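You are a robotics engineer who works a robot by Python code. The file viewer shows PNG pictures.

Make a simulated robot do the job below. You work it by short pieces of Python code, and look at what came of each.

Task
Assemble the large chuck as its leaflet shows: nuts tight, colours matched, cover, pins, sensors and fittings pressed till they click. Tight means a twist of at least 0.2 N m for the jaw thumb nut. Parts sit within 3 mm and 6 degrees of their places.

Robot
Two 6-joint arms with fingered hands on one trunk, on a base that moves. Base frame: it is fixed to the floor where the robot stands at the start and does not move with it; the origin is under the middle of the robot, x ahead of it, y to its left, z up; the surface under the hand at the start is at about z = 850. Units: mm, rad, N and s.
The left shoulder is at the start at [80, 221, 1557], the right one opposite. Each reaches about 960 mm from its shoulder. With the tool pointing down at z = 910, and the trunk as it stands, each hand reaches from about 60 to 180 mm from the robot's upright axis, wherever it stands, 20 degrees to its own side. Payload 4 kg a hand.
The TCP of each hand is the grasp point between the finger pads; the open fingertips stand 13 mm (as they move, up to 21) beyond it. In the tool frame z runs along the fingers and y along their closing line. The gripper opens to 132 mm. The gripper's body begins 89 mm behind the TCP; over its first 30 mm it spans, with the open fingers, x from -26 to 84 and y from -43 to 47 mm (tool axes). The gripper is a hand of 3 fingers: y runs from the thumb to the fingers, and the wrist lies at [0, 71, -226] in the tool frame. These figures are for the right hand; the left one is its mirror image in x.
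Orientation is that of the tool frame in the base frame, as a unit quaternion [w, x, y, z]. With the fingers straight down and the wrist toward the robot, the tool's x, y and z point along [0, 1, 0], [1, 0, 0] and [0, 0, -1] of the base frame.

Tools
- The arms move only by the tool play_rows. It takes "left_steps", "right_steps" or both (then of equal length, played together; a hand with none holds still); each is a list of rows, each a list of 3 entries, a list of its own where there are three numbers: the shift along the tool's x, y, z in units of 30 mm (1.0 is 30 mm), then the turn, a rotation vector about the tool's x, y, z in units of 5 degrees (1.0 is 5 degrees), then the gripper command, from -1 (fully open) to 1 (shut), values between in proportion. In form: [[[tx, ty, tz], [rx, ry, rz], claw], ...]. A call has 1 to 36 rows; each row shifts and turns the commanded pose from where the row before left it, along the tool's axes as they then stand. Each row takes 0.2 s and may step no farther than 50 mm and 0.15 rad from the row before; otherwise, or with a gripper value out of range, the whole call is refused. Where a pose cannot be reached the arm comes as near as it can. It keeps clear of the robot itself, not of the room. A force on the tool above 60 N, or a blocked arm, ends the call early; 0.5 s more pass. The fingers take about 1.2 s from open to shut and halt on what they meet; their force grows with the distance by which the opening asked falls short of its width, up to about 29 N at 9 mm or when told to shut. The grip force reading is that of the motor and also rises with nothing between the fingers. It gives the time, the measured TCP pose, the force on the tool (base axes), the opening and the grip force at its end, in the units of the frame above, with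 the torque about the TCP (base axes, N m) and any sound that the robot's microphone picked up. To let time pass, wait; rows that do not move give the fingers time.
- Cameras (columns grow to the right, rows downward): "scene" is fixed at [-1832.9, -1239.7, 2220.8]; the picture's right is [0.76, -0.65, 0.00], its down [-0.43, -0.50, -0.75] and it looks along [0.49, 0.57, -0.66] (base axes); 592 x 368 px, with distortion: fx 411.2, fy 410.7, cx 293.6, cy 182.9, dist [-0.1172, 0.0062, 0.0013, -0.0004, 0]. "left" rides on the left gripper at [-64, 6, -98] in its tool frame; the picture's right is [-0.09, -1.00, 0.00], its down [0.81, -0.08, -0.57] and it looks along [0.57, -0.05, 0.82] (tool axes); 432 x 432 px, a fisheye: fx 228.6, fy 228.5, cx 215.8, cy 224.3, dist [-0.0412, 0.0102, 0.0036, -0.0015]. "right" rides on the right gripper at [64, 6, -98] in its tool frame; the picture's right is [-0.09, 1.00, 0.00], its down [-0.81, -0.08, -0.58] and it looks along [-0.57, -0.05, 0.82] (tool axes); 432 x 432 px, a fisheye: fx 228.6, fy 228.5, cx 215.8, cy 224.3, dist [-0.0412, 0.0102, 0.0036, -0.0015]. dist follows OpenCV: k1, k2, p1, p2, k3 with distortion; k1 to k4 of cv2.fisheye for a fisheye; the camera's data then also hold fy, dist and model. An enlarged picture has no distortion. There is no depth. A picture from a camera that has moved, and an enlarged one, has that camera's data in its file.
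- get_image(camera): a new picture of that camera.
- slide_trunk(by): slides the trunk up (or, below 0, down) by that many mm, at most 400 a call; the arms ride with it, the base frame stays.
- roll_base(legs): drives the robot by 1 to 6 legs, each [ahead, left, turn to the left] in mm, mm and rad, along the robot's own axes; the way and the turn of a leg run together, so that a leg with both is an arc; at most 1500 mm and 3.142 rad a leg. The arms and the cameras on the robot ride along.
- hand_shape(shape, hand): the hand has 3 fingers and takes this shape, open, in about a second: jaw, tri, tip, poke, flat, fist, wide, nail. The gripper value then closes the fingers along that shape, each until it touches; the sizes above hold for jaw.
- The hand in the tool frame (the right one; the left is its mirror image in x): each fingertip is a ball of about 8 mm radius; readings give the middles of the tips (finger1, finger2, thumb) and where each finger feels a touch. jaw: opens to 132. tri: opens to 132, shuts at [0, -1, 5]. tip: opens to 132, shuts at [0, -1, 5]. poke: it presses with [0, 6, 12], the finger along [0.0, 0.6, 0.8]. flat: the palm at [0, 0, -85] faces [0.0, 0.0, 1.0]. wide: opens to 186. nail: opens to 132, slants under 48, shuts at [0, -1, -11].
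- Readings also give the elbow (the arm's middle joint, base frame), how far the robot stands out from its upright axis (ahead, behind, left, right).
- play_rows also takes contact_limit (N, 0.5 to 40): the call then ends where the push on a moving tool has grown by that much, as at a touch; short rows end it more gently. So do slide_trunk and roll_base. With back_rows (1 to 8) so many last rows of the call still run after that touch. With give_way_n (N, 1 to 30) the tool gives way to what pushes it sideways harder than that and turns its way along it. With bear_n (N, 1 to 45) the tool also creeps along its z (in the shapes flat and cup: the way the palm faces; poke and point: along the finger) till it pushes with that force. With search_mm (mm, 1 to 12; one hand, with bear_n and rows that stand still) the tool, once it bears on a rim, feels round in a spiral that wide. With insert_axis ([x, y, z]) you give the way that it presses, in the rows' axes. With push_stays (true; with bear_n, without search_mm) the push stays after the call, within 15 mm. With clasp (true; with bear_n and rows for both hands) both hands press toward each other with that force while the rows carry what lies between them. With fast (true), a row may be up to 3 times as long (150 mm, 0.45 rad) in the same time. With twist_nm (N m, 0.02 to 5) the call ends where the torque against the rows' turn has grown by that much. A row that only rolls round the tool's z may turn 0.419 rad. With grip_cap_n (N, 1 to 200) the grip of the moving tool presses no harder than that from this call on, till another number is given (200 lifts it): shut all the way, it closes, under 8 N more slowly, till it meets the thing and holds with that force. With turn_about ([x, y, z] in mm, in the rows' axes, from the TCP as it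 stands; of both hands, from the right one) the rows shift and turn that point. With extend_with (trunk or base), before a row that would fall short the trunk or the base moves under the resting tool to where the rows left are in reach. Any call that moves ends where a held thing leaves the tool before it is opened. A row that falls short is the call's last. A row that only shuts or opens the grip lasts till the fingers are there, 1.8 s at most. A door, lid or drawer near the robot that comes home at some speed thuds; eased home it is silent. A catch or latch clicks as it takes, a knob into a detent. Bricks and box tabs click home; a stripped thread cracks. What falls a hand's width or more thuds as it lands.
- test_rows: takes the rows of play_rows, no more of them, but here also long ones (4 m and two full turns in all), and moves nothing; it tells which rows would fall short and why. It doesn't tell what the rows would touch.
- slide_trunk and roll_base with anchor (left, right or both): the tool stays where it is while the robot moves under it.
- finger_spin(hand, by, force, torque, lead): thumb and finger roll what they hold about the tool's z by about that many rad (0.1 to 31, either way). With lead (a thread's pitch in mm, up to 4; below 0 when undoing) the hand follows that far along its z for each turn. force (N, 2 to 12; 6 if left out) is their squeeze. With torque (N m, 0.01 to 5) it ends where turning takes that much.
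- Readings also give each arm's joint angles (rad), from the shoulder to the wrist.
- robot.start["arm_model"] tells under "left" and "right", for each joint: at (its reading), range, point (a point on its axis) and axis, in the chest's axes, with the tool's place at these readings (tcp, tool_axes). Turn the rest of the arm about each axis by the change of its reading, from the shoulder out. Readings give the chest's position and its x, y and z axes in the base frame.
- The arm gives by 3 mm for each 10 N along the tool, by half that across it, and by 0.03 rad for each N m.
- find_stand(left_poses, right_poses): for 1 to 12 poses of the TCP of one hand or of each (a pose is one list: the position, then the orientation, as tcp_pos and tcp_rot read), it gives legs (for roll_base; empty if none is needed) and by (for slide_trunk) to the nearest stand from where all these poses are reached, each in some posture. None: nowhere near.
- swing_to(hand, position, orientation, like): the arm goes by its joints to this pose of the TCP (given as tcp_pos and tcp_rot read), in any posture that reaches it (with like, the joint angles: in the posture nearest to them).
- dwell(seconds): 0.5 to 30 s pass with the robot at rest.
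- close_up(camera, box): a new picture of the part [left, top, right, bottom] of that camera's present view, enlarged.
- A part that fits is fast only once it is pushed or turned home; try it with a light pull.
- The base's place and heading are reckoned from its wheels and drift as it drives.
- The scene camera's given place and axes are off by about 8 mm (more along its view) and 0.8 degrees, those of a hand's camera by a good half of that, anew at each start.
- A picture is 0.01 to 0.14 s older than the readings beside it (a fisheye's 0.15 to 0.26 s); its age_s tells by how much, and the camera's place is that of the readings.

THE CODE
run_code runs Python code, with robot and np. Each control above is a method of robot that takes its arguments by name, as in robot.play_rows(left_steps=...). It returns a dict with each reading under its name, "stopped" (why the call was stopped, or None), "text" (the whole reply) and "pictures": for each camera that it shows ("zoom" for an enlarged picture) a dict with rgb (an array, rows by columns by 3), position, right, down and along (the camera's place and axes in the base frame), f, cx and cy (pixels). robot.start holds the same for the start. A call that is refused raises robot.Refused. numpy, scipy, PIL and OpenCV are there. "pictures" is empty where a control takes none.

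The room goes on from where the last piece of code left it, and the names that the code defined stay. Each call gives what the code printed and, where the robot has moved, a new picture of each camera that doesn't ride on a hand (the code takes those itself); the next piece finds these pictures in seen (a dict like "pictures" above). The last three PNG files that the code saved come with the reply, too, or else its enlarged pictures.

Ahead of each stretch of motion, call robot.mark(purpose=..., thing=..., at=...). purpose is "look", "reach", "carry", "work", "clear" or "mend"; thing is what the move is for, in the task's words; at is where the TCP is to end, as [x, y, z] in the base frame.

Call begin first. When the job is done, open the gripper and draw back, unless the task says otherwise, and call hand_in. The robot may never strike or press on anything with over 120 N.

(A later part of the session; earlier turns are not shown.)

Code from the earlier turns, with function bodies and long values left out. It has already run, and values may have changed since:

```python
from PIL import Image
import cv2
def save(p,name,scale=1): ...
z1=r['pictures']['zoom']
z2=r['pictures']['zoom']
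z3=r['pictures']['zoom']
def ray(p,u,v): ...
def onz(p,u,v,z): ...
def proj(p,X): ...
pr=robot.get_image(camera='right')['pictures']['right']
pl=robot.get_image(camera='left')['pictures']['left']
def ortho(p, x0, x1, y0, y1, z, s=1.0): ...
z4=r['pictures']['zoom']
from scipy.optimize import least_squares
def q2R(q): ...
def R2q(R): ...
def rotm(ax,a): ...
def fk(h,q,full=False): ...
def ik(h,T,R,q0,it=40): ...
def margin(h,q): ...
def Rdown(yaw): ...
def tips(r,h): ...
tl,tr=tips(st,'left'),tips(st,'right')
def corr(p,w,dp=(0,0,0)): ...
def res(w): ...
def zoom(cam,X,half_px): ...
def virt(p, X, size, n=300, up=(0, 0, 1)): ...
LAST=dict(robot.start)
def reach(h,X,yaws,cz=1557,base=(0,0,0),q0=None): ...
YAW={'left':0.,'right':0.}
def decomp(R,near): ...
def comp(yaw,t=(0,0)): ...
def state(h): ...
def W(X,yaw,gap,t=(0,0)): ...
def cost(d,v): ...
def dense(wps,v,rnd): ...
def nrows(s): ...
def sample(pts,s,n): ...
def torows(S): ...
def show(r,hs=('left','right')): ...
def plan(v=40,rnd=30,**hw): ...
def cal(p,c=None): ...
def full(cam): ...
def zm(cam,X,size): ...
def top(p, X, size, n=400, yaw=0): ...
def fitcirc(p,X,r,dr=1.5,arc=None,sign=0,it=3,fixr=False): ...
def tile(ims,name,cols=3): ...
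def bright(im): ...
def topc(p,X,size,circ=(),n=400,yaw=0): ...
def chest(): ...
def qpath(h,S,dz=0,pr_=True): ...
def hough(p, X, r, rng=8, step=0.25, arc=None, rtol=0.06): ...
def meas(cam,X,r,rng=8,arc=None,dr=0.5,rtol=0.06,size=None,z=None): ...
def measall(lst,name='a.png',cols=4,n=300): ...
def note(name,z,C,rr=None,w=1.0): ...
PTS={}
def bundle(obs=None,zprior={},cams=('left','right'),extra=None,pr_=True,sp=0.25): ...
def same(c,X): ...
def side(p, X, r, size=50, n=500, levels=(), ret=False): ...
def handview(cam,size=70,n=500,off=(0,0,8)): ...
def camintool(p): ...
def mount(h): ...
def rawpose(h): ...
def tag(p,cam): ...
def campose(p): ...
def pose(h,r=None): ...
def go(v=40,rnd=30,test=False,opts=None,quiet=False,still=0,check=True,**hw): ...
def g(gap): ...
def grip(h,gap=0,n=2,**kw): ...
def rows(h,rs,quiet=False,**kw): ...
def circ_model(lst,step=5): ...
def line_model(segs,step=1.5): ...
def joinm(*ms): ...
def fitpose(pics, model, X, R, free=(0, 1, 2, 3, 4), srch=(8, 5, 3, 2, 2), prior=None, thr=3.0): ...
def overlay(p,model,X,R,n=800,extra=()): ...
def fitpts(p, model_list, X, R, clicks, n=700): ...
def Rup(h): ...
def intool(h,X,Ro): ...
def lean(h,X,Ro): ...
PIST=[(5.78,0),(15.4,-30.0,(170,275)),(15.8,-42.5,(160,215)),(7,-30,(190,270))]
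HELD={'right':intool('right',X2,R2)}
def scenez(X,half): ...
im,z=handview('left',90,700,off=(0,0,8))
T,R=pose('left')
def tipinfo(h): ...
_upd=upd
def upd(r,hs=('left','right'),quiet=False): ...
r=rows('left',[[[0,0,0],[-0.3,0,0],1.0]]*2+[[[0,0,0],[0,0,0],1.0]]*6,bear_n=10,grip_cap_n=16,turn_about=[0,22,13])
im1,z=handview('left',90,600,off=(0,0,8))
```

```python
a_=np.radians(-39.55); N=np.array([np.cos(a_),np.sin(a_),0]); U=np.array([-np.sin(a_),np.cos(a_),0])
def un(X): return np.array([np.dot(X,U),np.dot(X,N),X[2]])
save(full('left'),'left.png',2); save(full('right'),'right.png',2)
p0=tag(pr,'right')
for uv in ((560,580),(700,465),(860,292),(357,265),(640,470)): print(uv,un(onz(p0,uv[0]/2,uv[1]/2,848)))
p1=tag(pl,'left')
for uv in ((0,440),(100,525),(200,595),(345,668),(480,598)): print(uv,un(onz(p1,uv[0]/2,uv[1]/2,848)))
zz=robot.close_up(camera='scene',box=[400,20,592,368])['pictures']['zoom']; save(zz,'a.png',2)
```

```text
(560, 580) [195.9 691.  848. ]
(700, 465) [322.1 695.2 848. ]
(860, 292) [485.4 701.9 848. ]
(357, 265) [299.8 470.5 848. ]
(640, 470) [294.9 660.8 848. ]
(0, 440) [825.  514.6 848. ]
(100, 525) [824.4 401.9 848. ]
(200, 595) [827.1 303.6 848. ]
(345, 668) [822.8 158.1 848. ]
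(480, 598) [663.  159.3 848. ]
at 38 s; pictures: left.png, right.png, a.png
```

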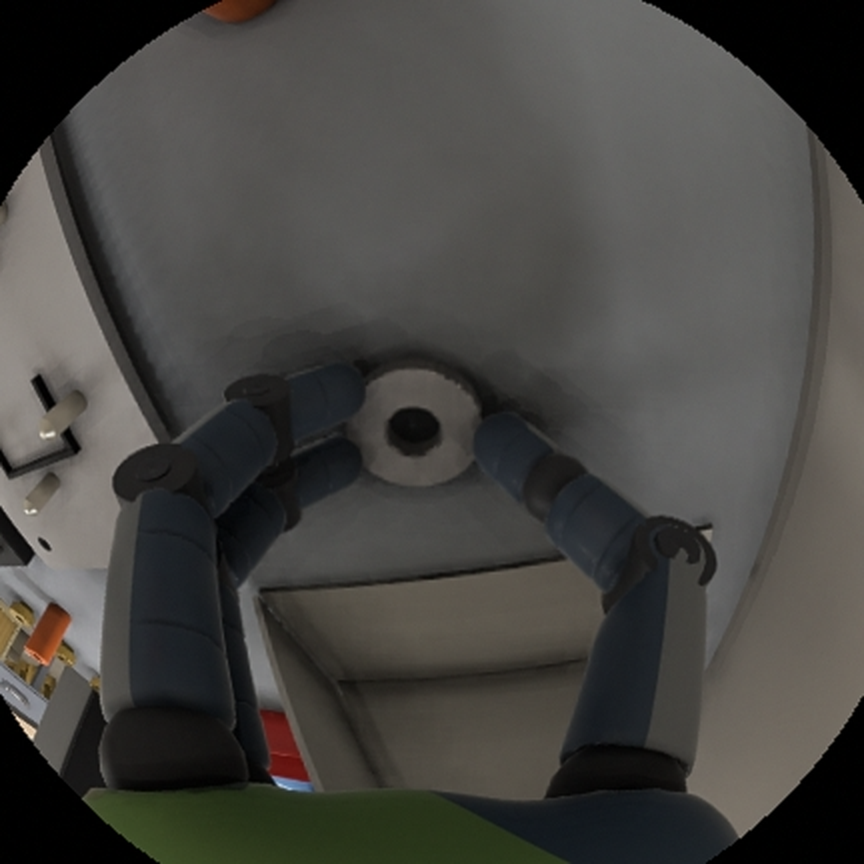

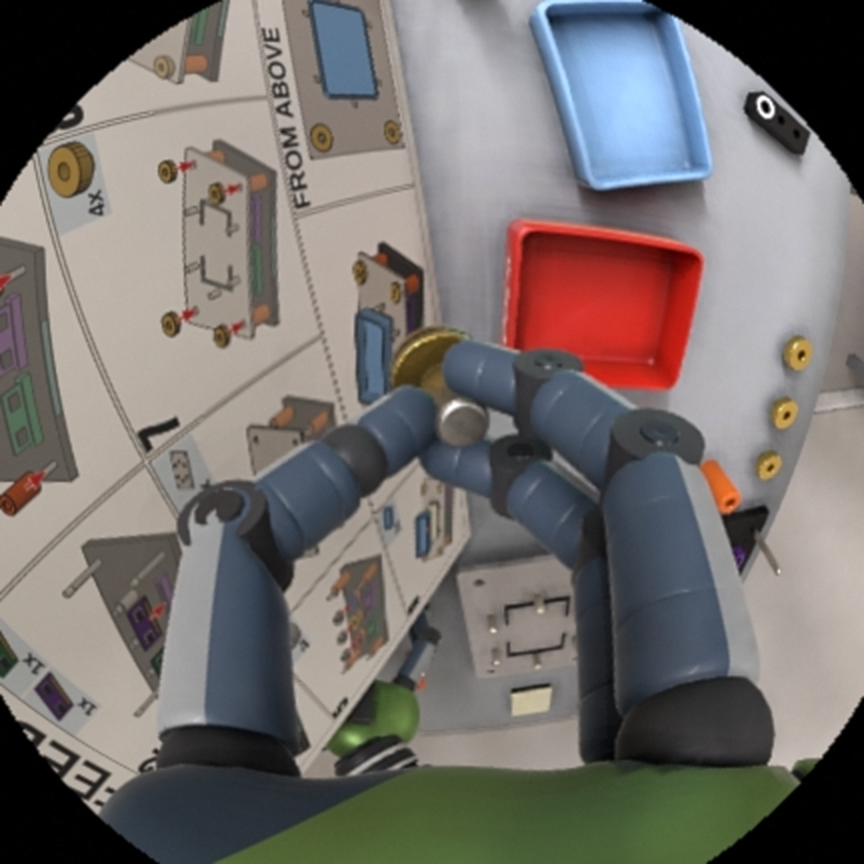

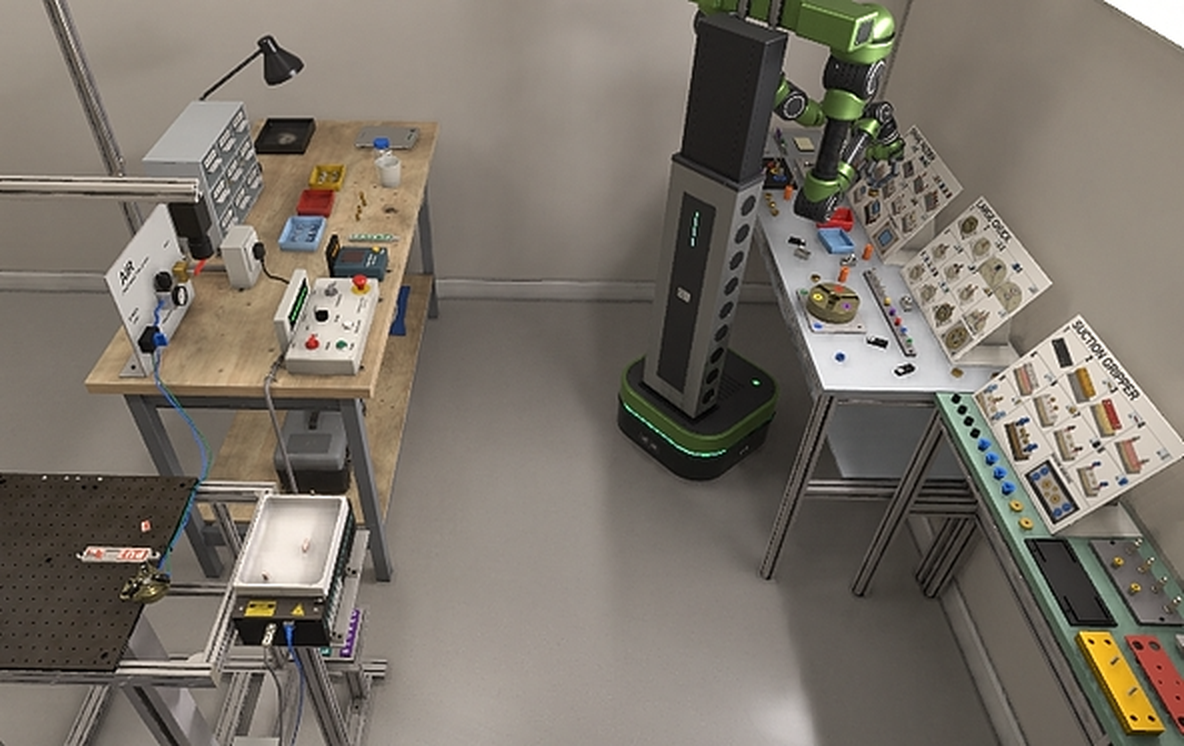

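```python
raw3={k:v for k,v in z3.items()}
obs=[(tr[2],(633,283),1.0),(tl[2],(273,118),0.5),(tl[0],(408,68),0.5),(tl[1],(383,62),0.5),(PTS['fh1']+[0,0,1.5],(586,305),2),(PTS['fh2']+[0,0,1.5],(441,304),2),(PTS['fh3']+[0,0,1.5],(379,184),2),(PTS['fh4']+[0,0,1.5],(518,186),2),(PTS['yel']+[0,0,1.5],(268,243),1)]
def res(w): return np.r_[np.concatenate([(proj(corr(z3,w[:3],w[3:]),X)[0]-np.array(uv)/2)*k for X,uv,k in obs]),w[:3]/0.012,w[3:]/7]
s=least_squares(res,np.zeros(6)); WS=s.x[:3]; DS=s.x[3:]; print(np.degrees(WS),DS,np.abs(s.fun).max())
def sc(p): return corr(p,WS,DS)
def P(z,u,v,h=0): return onz(sc(z),u/2,v/2,849.4+h)
for nm,X in {'edge1':P(z2,400,727),'edge2':P(z2,135,80),'leafL':P(z2,778,148),'leafR':P(z2,1030,600),'fleafL':P(z3,606,357),'fleafR':P(z3,783,695),'chuck':P(z2,455,270,50)}.items(): print(nm,X,un(X))
za=sc(robot.close_up(camera='scene',box=[440,250,560,368])['pictures']['zoom']); save(za,'a.png',2)
zb=sc(robot.close_up(camera='scene',box=[410,20,500,90])['pictures']['zoom']); save(zb,'b.png',2)
for uv in ((440,298),(600,300)): print('far wall foot',un(onz(sc(zz),uv[0]/2,uv[1]/2,0)))
for uv in ((938,598),(1005,740)): print('back wall foot',un(onz(sc(zz),uv[0]/2,uv[1]/2,0)))
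print('leg',un(onz(sc(zz),765/2,577/2,0)))
```

```text
[ 0.4 -0.5  1. ] [-3.4 -1.9  1.5] 1.496624070065466
edge1 [-336.5 -591.3  849.4] [-670.2  117.1  849.4]
edge2 [  36.  -141.   849.4] [-85.8 117.6 849.4]
leafL [ 277.7 -435.1  849.4] [-158.7  491.2  849.4]
leafR [   3.  -745.3  849.4] [-572.7  476.9  849.4]
fleafL [561.2 -62.4 849.4] [309.3 472.5 849.4]
fleafR [ 277.2 -378.5  849.4] [-115.3  454.7  849.4]
chuck [ -48.  -413.9  899.4] [-349.7  226.5  899.4]
far wall foot [  850.1 -1038.8     0. ]
far wall foot [ 835.2 -293.7    0. ]
back wall foot [-728.8  667.4    0. ]
back wall foot [-1167.3   679.1     0. ]
leg [-651.8  138.     0. ]
at 38 s; pictures: a.png, b.png
```

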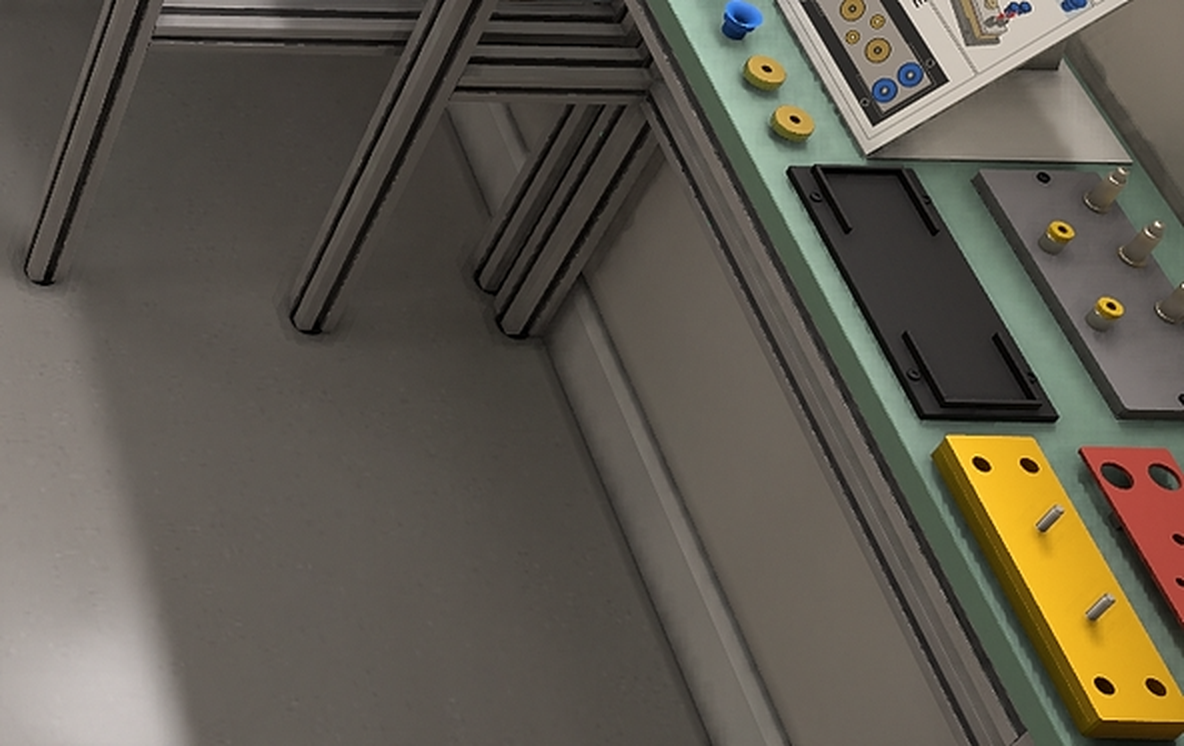

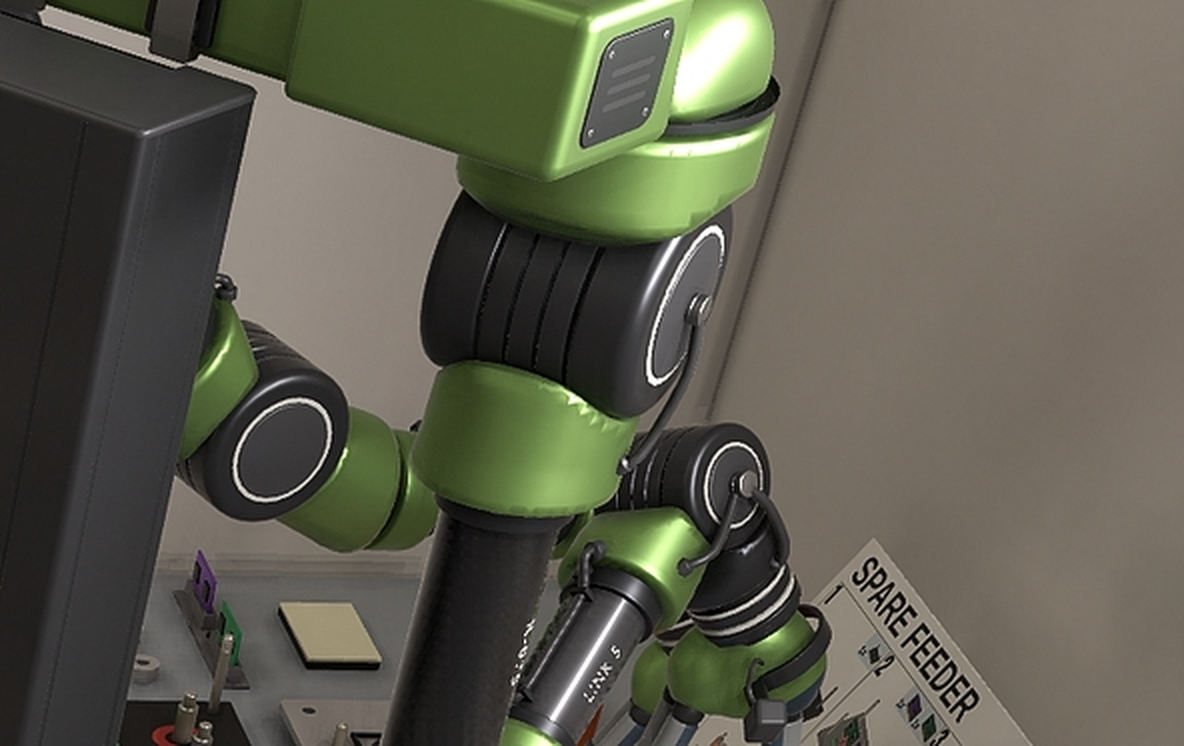

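```python
def fromtool(h,held=None):
    T,R=pose(h); a,b=held or HELD[h]; return T+R@a,R@b
im,z=handview('right',80,700,off=(0,3,20))
X2,R2,n_=fitpose(z,circ_model(PIST),*fromtool('right'),srch=(5,3,2,2)); print(n_); lean('right',X2,R2); print(LAST['right_fingertips'],LAST['right_finger_force'])
T,R=pose('left'); ims=[overlay(z,circ_model(PIST),X2,R2,600)]
for i in (0,1,2):
    X=T+R@np.array(LAST['left_fingertips'][i]); zz=zm('left',X,40); ims.append(cv2.resize(bright(zz['rgb']),(600,600),interpolation=cv2.INTER_CUBIC))
tile(ims,'a.png',2)
```

```text
(60, 120)
in tool [-0.12, 7.38, -1.0] axis lean deg (x,y) [7.  8.1]
[[12.1, 11.3, 5.6], [-12.4, 3.8, 1.7], [-0.4, -7.0, 1.3]] 14.8
at 38 s; pictures: a.png
```

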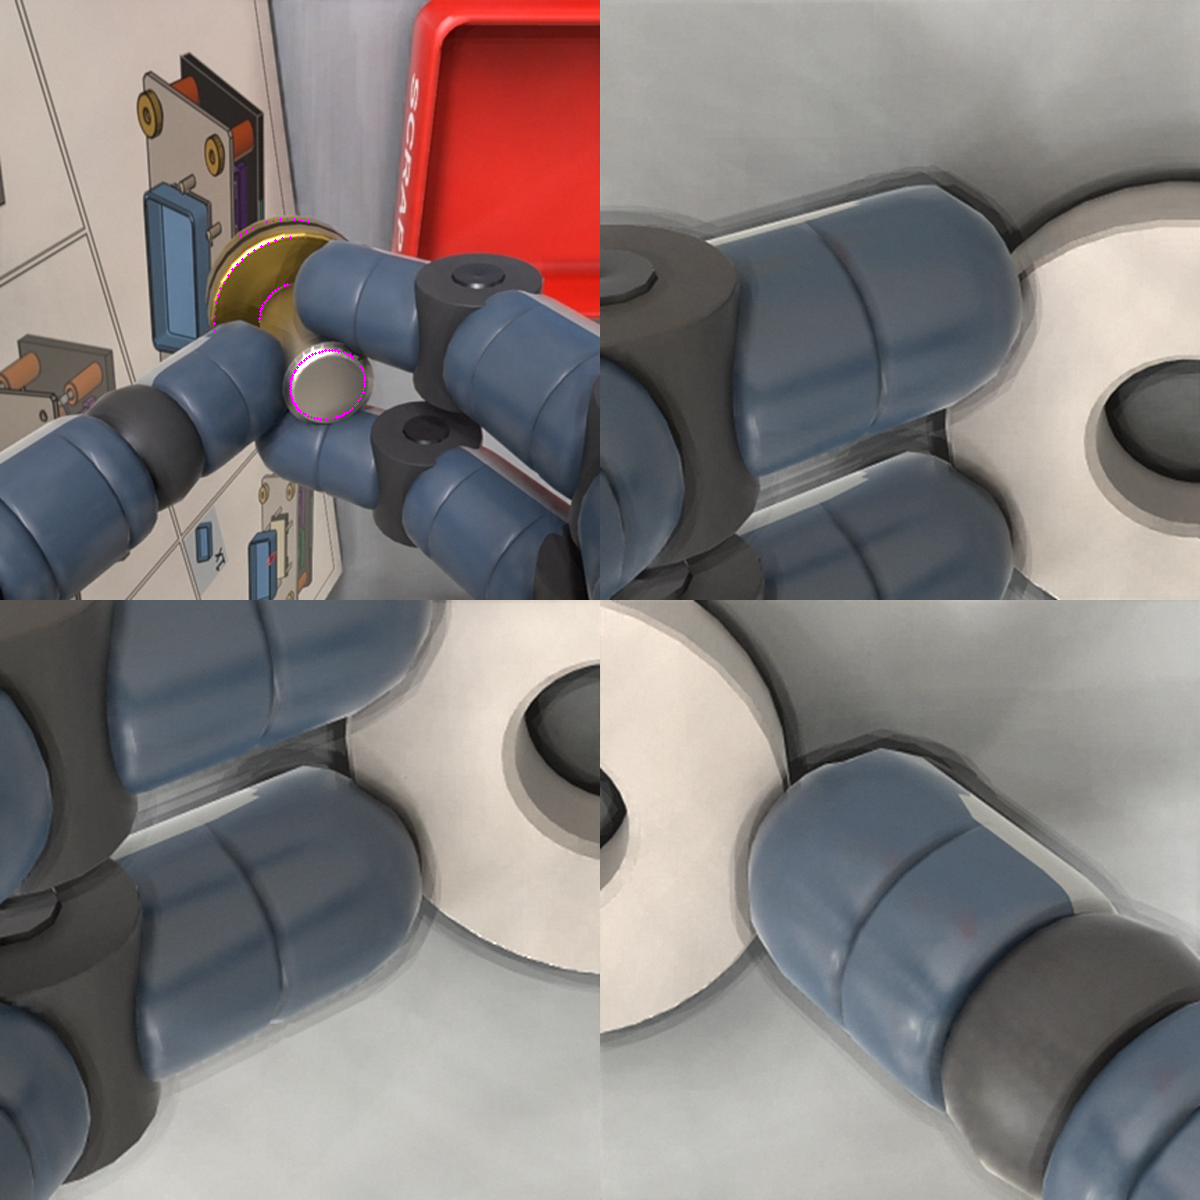

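```python
r=rows('left',[[[0,0,0],[0,0,0],1.0]]*7,bear_n=26,grip_cap_n=25)
tipinfo('left'); print(LAST.get('left_mean force'),LAST.get('right_mean force'))
im1,z=handview('left',70,700,off=(0,0,8)); Image.fromarray(im1).save('a.png')
zc,C,rr,e=meas('left',[668,-74,855],7.9,4,rtol=0.1); print(C,rr,e)
```

```text
t 39.2 stopped: None
  > left joints allow a turn about the tool's z of: [0.175, -0.349]
  left pos [669.2 -77.1 862.9] yaw 119.9 tilt [1.7 0.7] F [-3.9, -0.6, 25.7] M [-0.17, -0.04, -0.02] gap 32.1 gf 4.5
     tips [[-11.8, 23.9, 5.1], [11.7, 25.0, 4.6], [-0.1, -20.5, 2.9]] q [-0.41, 0.742, 0.0, 0.63, 0.499, -0.871, 2.276] {'left_touch': [[-10.1, 21.0, 9.4], [10.9, 21.5, 8.2], [0.6, -20.1, 11.4]]}
centres z [858.6 859.  859.3]
  touch 0 [667.4 -53.6 854.2] dist 5.5 down 54 deg
  touch 1 [648.9 -63.6 855.3] dist 5.1 down 47 deg
  touch 2 [678.5 -94.5 850.8] dist 8.5 down 84 deg
[-3.57, 0.3, 23.3] [-0.01, 0.04, -1.19]
[667.  -73.6 855. ] 7.5516245519047756 0.012694849152615095
at 39 s; pictures: scene, a.png
```

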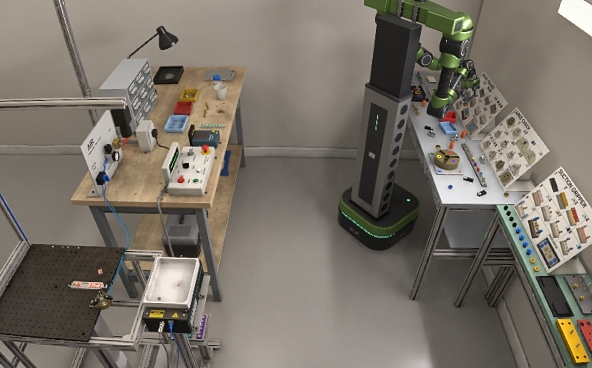

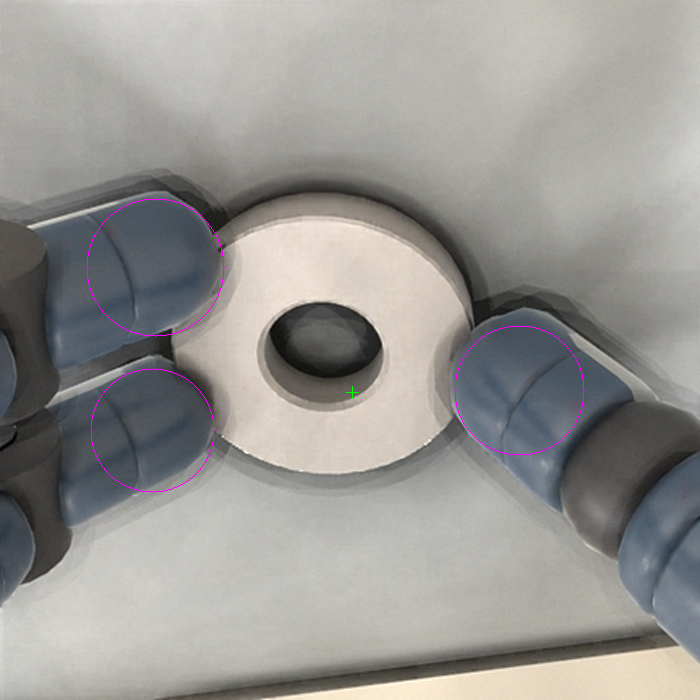

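```python
r=rows('left',[[[0,0,-2/30],[0,0,0],1.0]]*6+[[[0,0,0],[0,0,0],1.0]]*2)
tipinfo('left')
im1,z=handview('left',70,700,off=(0,0,8)); Image.fromarray(im1).save('a.png')
zc,C,rr,e=meas('left',[668,-74,855],7.55,5,rtol=0.1); print(C,rr,e)
```

```text
t 40.9 stopped: None
  > left joints allow a turn about the tool's z of: [0.349, -0.349]
  left pos [669.5 -75.2 864.3] yaw 119.9 tilt [2.1 1.2] F [0.9, -0.9, 5.2] M [-0.07, -0.06, 0.01] gap 29.9 gf 5.3
     tips [[-11.7, 22.9, 5.7], [11.3, 24.3, 4.1], [0.5, -22.3, 3.9]] q [-0.412, 0.728, 0.0, 0.667, 0.482, -0.899, 2.297] {'left_touch': [[-10.6, 17.7, 9.6], [9.9, 17.8, 8.5], [0.7, -18.0, 8.9]]}
centres z [859.6 861.2 859.4]
  touch 0 [669.7 -54.3 855.4] dist 6.6 down 39 deg
  touch 1 [651.9 -64.4 856.5] dist 8.0 down 36 deg
  touch 2 [677.7 -90.8 854.6] dist 6.6 down 47 deg
[667.8 -72.8 855. ] 7.550041776539819 0.015910707653676415
at 41 s; pictures: scene, a.png
```

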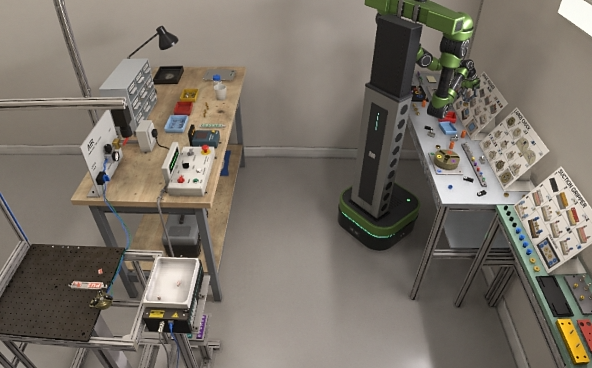

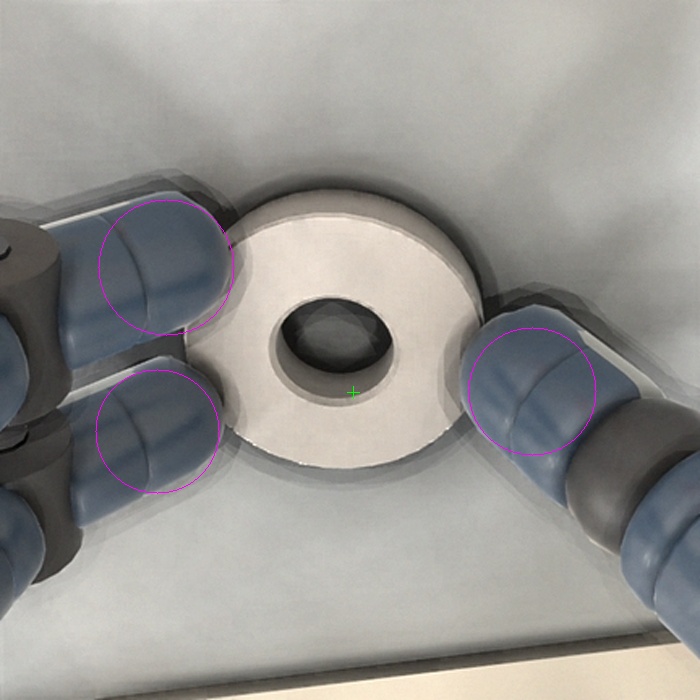

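```python
for i in range(3):
    r=rows('left',[[[0,0,-2/30],[0,0,0],1.0]]+[[[0,0,0],[0,0,0],1.0]]*3,quiet=True)
    zc,C,rr,e=meas('left',[668,-73,855],7.55,5,rtol=0.1)
    print(r['stopped'],'z %.2f'%state('left')[2],'F',LAST.get('left_mean force'),'gap',LAST['left_finger_gap'],'gf',LAST['left_finger_force'],'hole',C,'%.3f'%rr); tipinfo('left')
    if r['stopped']: break
im1,z=handview('left',70,700,off=(0,0,8)); Image.fromarray(im1).save('a.png')
```

```text
None z 864.07 F [0.3, -0.67, 2.9] gap 30.6 gf 4.5 hole [666.8 -71.6 855. ] 7.491
centres z [859.1 861.1 860.2]
  touch 0 [667.4 -53.6 856.2] dist 5.2 down 34 deg
  touch 1 [649.5 -63.8 855.6] dist 8.1 down 43 deg
  touch 2 [675.2 -88.9 855.6] dist 7.6 down 38 deg
None z 868.13 F [0.48, -0.02, 3.16] gap 27.1 gf 5.7 hole [664.  -71.8 855. ] 7.640
centres z [863.8 864.5 864.8]
  touch 0 [666.4 -53.6 858.3] dist 6.5 down 58 deg
  touch 1 [648.2 -63.3 858.3] dist 7.2 down 59 deg
  touch 2 [674.4 -88.9 857.8] dist 7.5 down 68 deg
None z 868.39 F [0.07, 0.93, 1.71] gap 24.5 gf 17.2 hole [663.8 -74.4 855. ] 7.603
centres z [864.8 865.1 865.5]
  touch 0 [663.4 -56.2 856.9] dist 9.1 down 60 deg
  touch 1 [650.6 -62.7 856.7] dist 10.0 down 57 deg
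  touch 2 [673.3 -91.8 855.5] dist 10.2 down 82 deg
at 45 s; pictures: scene, a.png
```

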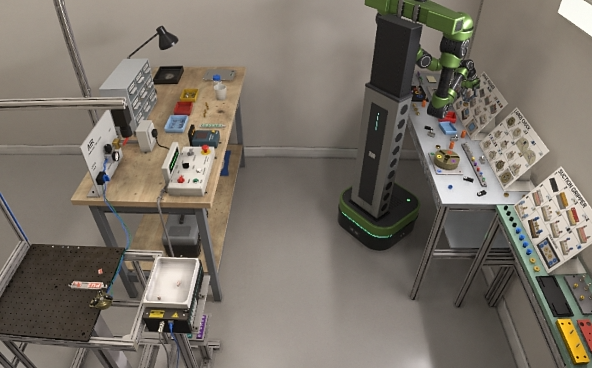

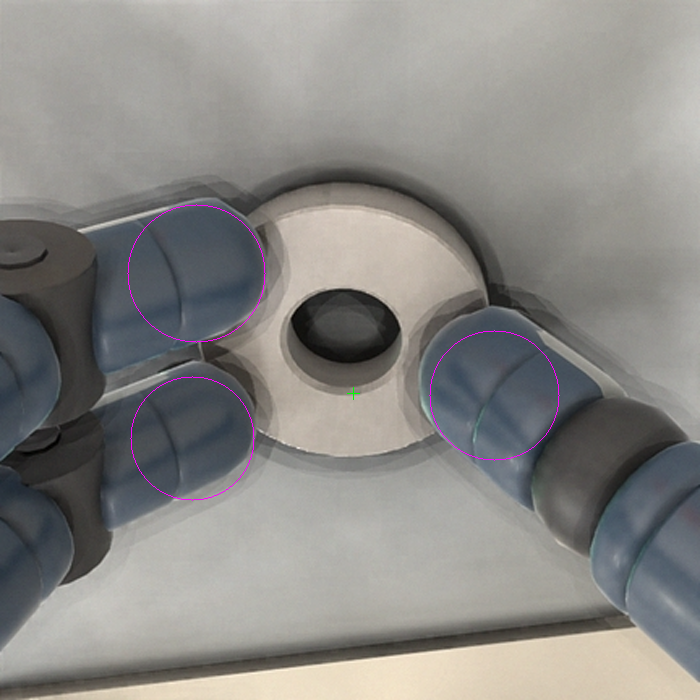

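```python
r=rows('left',[[[0,0,0],[0,0,0],1.0]]*6,bear_n=14,grip_cap_n=20); tipinfo('left')
robot.mark(purpose='carry',thing='cover',at=[470,120,1000])
r=rows('left',[[[0,0,-3/30],[0,0,0],1.0]]*5+[[[0,0,-5/30],[0,0,0],1.0]]*2+[[[0,0,0],[0,0,0],1.0]]*2); tipinfo('left'); print(LAST.get('left_mean force'))
im1,z=handview('left',70,700,off=(0,0,12)); Image.fromarray(im1).save('a.png')
```

```text
t 45.9 stopped: None
  > left joints allow a turn about the tool's z of: [0.349, -0.349]
  left pos [667.  -75.6 867.8] yaw 119.9 tilt [2.4 1.5] F [-4.1, -0.2, 14.4] M [0.04, 0.08, -0.01] gap 24.6 gf 19.6
     tips [[-11.3, 19.5, 4.7], [12.0, 19.9, 4.3], [-0.3, -16.5, 2.2]] q [-0.414, 0.73, 0.0, 0.67, 0.475, -0.908, 2.306] {'left_touch': [[-6.5, 17.6, 14.5], [7.4, 18.5, 14.1], [2.2, -16.7, 11.9]]}
centres z [864.1 864.5 864.8]
  touch 0 [663.5 -56.5 854.2] dist 11.1 down 63 deg
  touch 1 [651.  -62.7 854.7] dist 10.9 down 65 deg
  touch 2 [673.1 -90.6 855.1] dist 10.0 down 75 deg
t 48.0 stopped: None
  > left joints allow a turn about the tool's z of: [0.524, -0.349]
  left pos [666.5 -74.7 886.5] yaw 119.9 tilt [2.4 1.6] F [-0.2, 0.0, -0.5] M [0.0, -0.01, 0.0] gap 24.5 gf 19.7
     tips [[-12.0, 20.0, 5.4], [12.0, 19.9, 4.3], [0.2, -16.9, 2.3]] q [-0.414, 0.693, 0.0, 0.794, 0.445, -0.986, 2.354] {'left_touch': [[-7.3, 18.4, 14.3], [7.2, 18.7, 13.2], [2.1, -16.9, 11.8]]}
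centres z [882.1 883.3 883.4]
  touch 0 [663.3 -54.5 873.1] dist 10.2 down 61 deg
  touch 1 [650.6 -61.5 874.3] dist 10.2 down 62 deg
  touch 2 [672.7 -89.9 873.9] dist 9.7 down 78 deg
[-0.38, 0.04, -0.25]
at 48 s; pictures: scene, a.png
```

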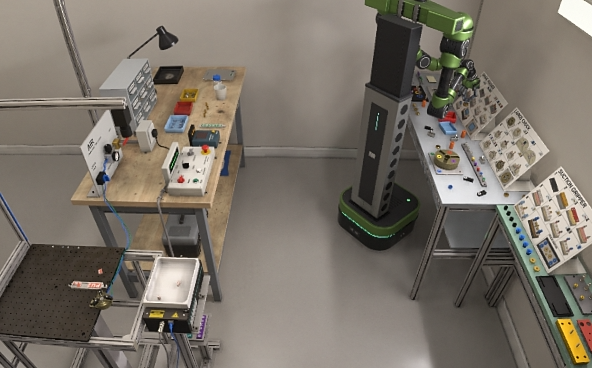

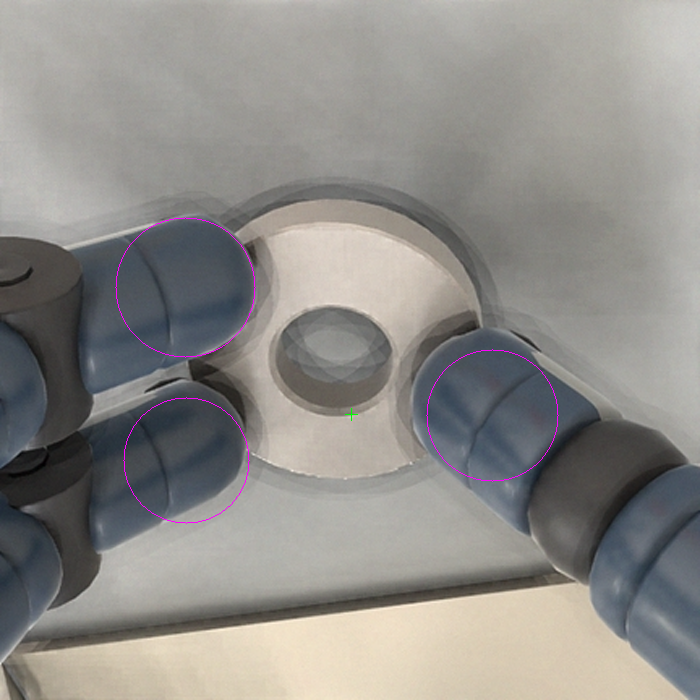

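```python
pR=full('right'); TZ=849.4; ZB=-1.6   # bench height; the hand cameras read heights about 1.6 low
lst=[('n3','right',onz(pR,797/2,353/2,861),12.7,dict(rng=5)),('n2','right',onz(pR,784/2,413/2,861),12.7,dict(rng=5)),('n1','right',onz(pR,768/2,465/2,861),12.7,dict(rng=5)),('tj3ring','right',onz(pR,766/2,106/2,862),7.5,dict(rng=5,rtol=0.15))]
M=measall(lst,'a.png')
obs2=obs+[(M[('n1','right')][1],(227,355),2),(M[('n2','right')][1],(243,395),2),(M[('n3','right')][1],(259,436),2),(M[('tj3ring','right')][1],(396,582),2)]
def res(w): return np.r_[np.concatenate([(proj(corr(z3,w[:3],w[3:]),X)[0]-np.array(uv)/2)*k for X,uv,k in obs2]),w[:3]/0.012,w[3:]/7]
s=least_squares(res,np.zeros(6),loss='soft_l1'); WS=s.x[:3]; DS=s.x[3:]; print(np.degrees(WS),DS,s.fun)
def allitems():
  return {'chuck_top':P(z2,455,270,50),'plateFL':P(z2,266,229,8),'plateFR':P(z2,340,436,8),'plateBR':P(z2,614,438,8),
'spring':P(z2,482,568,7),'tj1':P(z2,667,490,8),'tj2':P(z2,803,628,8),'nutA':P(z2,358,175,6),'nutB':P(z2,1061,644,6),'nutC':P(z1,648,718,6),
'mj1':P(z2,293,55,10),'mj2':P(z2,522,100,10),'mj3':P(z2,808,305,10),'or1':P(z2,490,186,0),'or2':P(z2,610,78,0),
'rackL':P(z2,626,144,10),'rackR':P(z2,834,540,10),'tj3':P(z3,368,582,8),'edge1':P(z2,400,727),'edge2':P(z2,135,80),'leafL':P(z2,778,148),'leafR':P(z2,1030,600),'fleafL':P(z3,606,357),'fleafR':P(z3,783,695),'sleafL':P(z4,484,447),'endB':P(z4,270,420)}
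items=allitems()
U=items['edge2']-items['edge1']; U/=np.linalg.norm(U); N=np.array([U[1],-U[0],0]); print('heading',np.degrees(np.arctan2(N[1],N[0])))
for k,v in items.items(): print(k,v,un(v))
print('edge by hand',[un(onz(pR,u/2,v/2,848)) for u,v in((846,200),(838,300),(815,430),(770,560))], un(onz(p1,345/2,668/2,848)), 'nutD',un(PTS['nutD']))
```

```text
n3 right [257.3  15.1 861. ] 13.17 0.06
n2 right [293.4  57.7 861. ] 12.77 0.05
n1 right [331.2  87.8 861. ] 12.9 0.15
tj3ring right [ 181.3 -155.9  862. ] 7.45 0.06
[ 0.  -0.8  1.2] [-8.6 -0.9 -0.9] [ 0.5  0.1  0.1 -0.4  0.4 -0.4  0.  -1.4 -0.   1.1 -0.7 -0.6  0.6 -0.7 -0.  -0.2  0.1 -0.6  9.2  6.3 -5.7  0.4 -4.1  0.9  0.8 -1.9  0.  -1.1  1.7
 -1.2 -0.1 -0.1]
heading -39.40251123967488
chuck_top [ -47.8 -415.9  899.4] [-351.7  227.   899.4]
plateFL [ -43.1 -296.1  857.4] [-256.2  154.6  857.4]
plateFR [-171.8 -439.3  857.4] [-448.5  146.1  857.4]
plateBR [ -55.2 -535.4  857.4] [-448.8  297.2  857.4]
spring [-205.3 -552.6  856.4] [-557.3  192.2  856.4]
tj1 [ -72.3 -578.9  857.4] [-493.2  311.6  857.4]
tj2 [-117.  -686.4  857.4] [-604.6  345.3  857.4]
nutA [  48.3 -296.   855.4] [-198.1  225.2  855.4]
nutB [ -20.9 -777.   855.4] [-613.7  477.1  855.4]
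nutC [  45.1 -847.1  855.4] [-625.9  572.5  855.4]
mj1 [ 120.  -196.4  859.4] [-75.5 217.4 859.4]
mj2 [ 188.8 -314.6  859.4] [-123.3  345.6  859.4]
mj3 [ 136.4 -538.1  859.4] [-329.2  447.   859.4]
or1 [ 109.1 -348.5  849.4] [-200.   305.5  849.4]
or2 [ 267.8 -328.3  849.4] [-83.7 415.3 849.4]
rackL [ 197.1 -381.4  859.4] [-169.6  394.4  859.4]
rackR [ -42.3 -659.4  859.4] [-536.4  385.9  859.4]
tj3 [ 171.5 -141.6  857.4] [ -0.6 222.4 857.4]
edge1 [-336.1 -594.6  849.4] [-672.8  117.7  849.4]
edge2 [  34.1 -143.9  849.4] [-89.5 117.7 849.4]
leafL [ 281.  -435.7  849.4] [-158.3  493.7  849.4]
leafR [   7.4 -746.9  849.4] [-572.5  479.8  849.4]
fleafL [562.5 -62.3 849.4] [309.  474.2 849.4]
fleafR [ 279.8 -379.1  849.4] [-115.3  456.8  849.4]
sleafL [ -67.3 -843.2  849.4] [-694.2  483.2  849.4]
endB [-121.2 -778.8  849.4] [-678.7  400.7  849.4]
edge by hand [array([ 50. , 138.6, 848. ]), array([134.3, 137.3, 848. ]), array([264.8, 126.8, 848. ]), array([459. , 113.1, 848. ])] [822.4 160.2 848. ] nutD [658.3 241.9 861.5]
at 48 s; pictures: a.png
```

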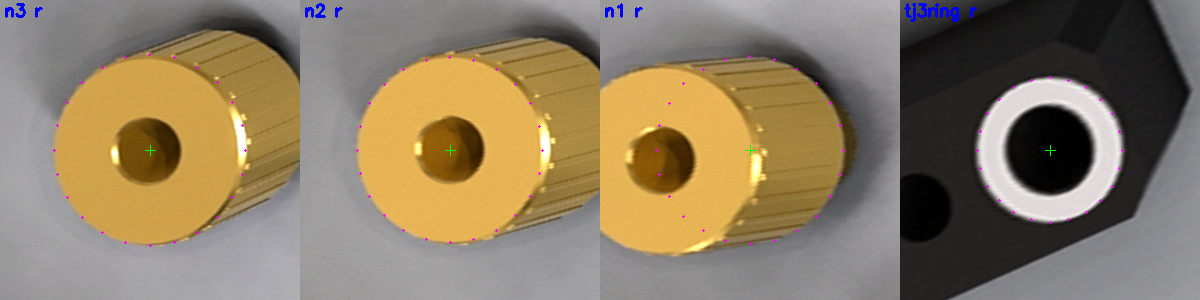

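```python
s=state('left')
go(left=[W([s[0],s[1]+10,980],120,0,s[4:6]),W([470,170,1000],120,0,s[4:6])],v=30,rnd=60)
print(LAST.get('left_touch'))
def basepose(): return np.array(LAST['robot x, y, heading'],float)
def leg(x,y,th):
    b=basepose(); d=rotm([0,0,1],-b[2])[:2,:2]@(np.array([x,y])-b[:2]); t=th-b[2]
    k=1 if abs(t)<1e-6 else (t/2)/np.sin(t/2); d=k*rotm([0,0,1],-t/2)[:2,:2]@d; return [float(d[0]),float(d[1]),float(t)]
HD=-40.0; a_=np.radians(HD); N=np.array([np.cos(a_),np.sin(a_),0]); U=np.array([-np.sin(a_),np.cos(a_),0])
def B(u,n,z): return u*U+n*N+[0,0,z]
def drive(u,n,hd=HD):
    X=B(u,n,0); L=leg(X[0],X[1],np.radians(hd)); print(L); r=robot.roll_base(legs=[L])
    for h in YAW: YAW[h]+=np.degrees(L[2])
    upd(r); print(basepose(),un(np.r_[basepose()[:2],0]),np.degrees(basepose()[2])); return r
if LAST['left_finger_gap']>20:
    robot.mark(purpose='carry',thing='piston and cover',at=B(-560,230,1007).tolist())
    drive(-340,-185)
    save(full('left'),'left.png',2); save(full('right'),'right.png',2)
```

```text
t 51.5 stopped: None
  > left joints allow a turn about the tool's z of: [0.349, -0.698]
  left pos [ 468.   167.7 1000.1] yaw 119.8 tilt [2.3 1.5] F [-0.3, 0.0, 0.0] M [-0.02, 0.0, 0.02] gap 24.5 gf 20.1
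     tips [[-12.0, 20.0, 5.4], [12.0, 19.9, 4.3], [0.2, -16.9, 2.3]] q [-0.002, 0.035, 0.0, 2.117, 0.564, -1.758, 2.314] {'left_touch': [[-7.0, 17.7, 14.5], [6.7, 19.5, 13.5], [2.3, -17.1, 12.4]]}
     miss left [-2.  -2.3  0.1 -0.2 -0.1 -0.1]
[[-7.0, 17.7, 14.5], [6.7, 19.5, 13.5], [2.3, -17.1, 12.4]]
[-297.0362723264276, -258.5631584034334, -0.7011317007977318]
t 54.8 stopped: None
  left pos [ 107.1 -316.6  999.4] yaw 79.6 tilt [ 2.7 -0.3] F [0.8, 0.2, -0.7] M [0.02, -0.03, -0.03] gap 24.5 gf 19.7
     tips [[-12.0, 20.0, 5.4], [12.0, 19.9, 4.3], [0.2, -16.9, 2.3]] q [-0.002, 0.037, 0.0, 2.114, 0.562, -1.756, 2.314] {'left_touch': [[-6.7, 18.6, 14.8], [7.4, 18.7, 13.9], [1.7, -16.9, 11.3]]}
  right pos [-181.9 -579.8 1007.5] yaw 95.0 tilt [ 0.2 -0.3] F [0.6, -0.3, -1.7] M [-0.02, -0.01, 0.0] gap 3.3 gf 15.3
     tips [[12.1, 11.3, 5.6], [-12.4, 3.8, 1.7], [-0.4, -7.0, 1.3]] q [-0.169, -0.131, 0.0, 2.309, -0.55, -1.698, -2.395] {'right_touch': [[6.8, 8.7, 5.0], [-6.6, 4.8, 1.9], [-0.3, -0.9, 2.8]]}
[-362.7 -141.8   -0.7] [-341.8 -186.7    0. ] -40.33622877720995
at 55 s; pictures: scene, left.png, right.png
```

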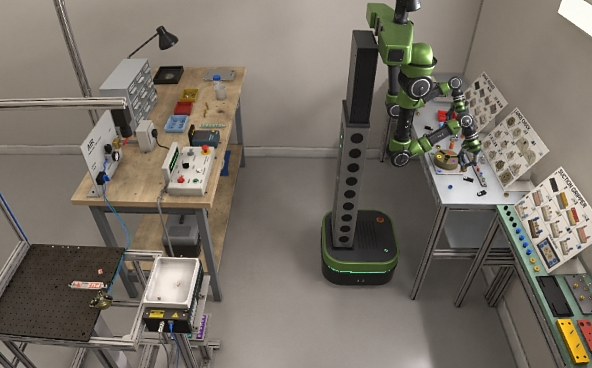

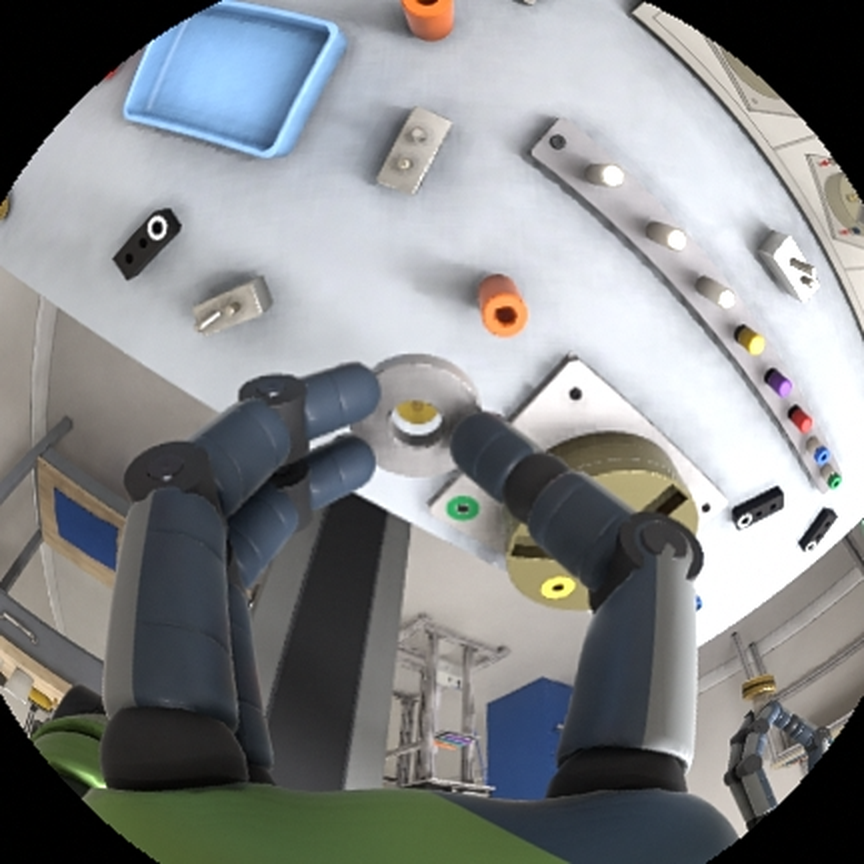

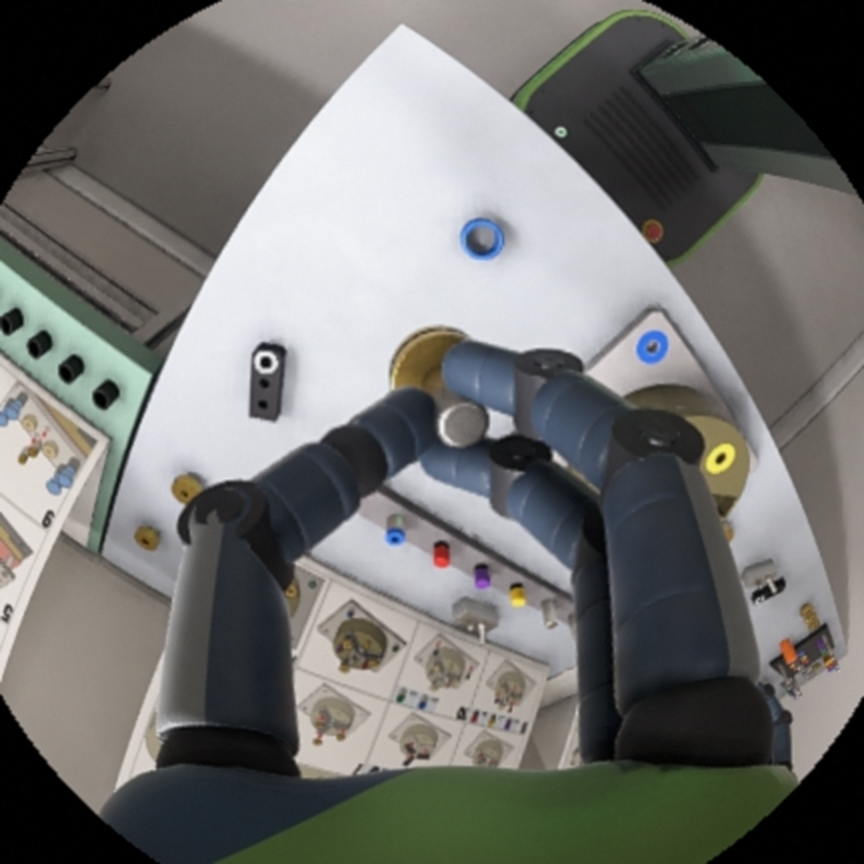

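```python
pL=full('left'); pR=full('right')
def px(p,u,v,z): return onz(p,u/2,v/2,z)
def tri(*a):
    A=np.zeros((3,3)); b=np.zeros(3)
    for p,u,v in a:
        o,d=ray(cal(p),u,v); Mx=np.eye(3)-np.outer(d,d); A+=Mx; b+=Mx@o
    return np.linalg.solve(A,b)
for nm,a,b in [('yellow ring',(558,587),(720,458)),('tj2ring',(812,546),(266,361)),('syel',(752,343),(518,598)),('spur',(781,385),(483,581)),('sred',(803,422),(442,559)),('fblue',(822,455),(396,537))]:
    X=tri((pL,a[0]/2,a[1]/2),(pR,b[0]/2,b[1]/2)); print(nm,X,un(X))
def topc(p,X,size,circ=(),n=400,yaw=None):
    yaw=HD if yaw is None else yaw
    im=bright(top(cal(p),X,size,n,yaw)).copy(); a=np.radians(yaw); upv=np.array([np.cos(a),np.sin(a),0]); rv=np.array([np.sin(a),-np.cos(a),0])
    for C,r in circ:
        d=np.array(C)-X; c=((d@rv/size+0.5)*n-0.5,(-d@upv/size+0.5)*n-0.5)
        for t in range(0,360,15): cv2.circle(im,(int(round(c[0]+r/size*n*np.cos(np.radians(t)))),int(round(c[1]+r/size*n*np.sin(np.radians(t))))),1,(255,0,255),-1)
    cv2.drawMarker(im,(n//2,n//2),(0,255,0),cv2.MARKER_CROSS,10,1)
    return im
T,R=pose('right'); Xp=fromtool('right')[0]
zpl=zm('left',Xp-[0,0,20],90)
ims=[bright(virt(zpl,Xp-[0,0,20],70,500)),bright(virt(zm('right',px(pR,482,238,860),55),px(pR,482,238,860),45,500))]
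for u,v in ((232,305),(413,150),(790,265),(148,242)):
    X=px(pL,u,v,868); ims.append(bright(virt(zm('left',X,90),X,75,500)))
tile(ims,'a.png',3)
```

```text
yellow ring [ -87.  -385.9  899.3] [-351.5  181.3  899.3]
tj2ring [-133.6 -682.5  859.9] [-608.7  336.4  859.9]
syel [  86.1 -503.3  873.4] [-330.2  389.5  873.4]
spur [  58.1 -537.1  874. ] [-374.1  389.7  874. ]
sred [  28.6 -571.7  873.9] [-419.6  389.3  873.9]
fblue [  -0.3 -605.8  877.3] [-464.3  389.2  877.3]
at 55 s; pictures: a.png
```

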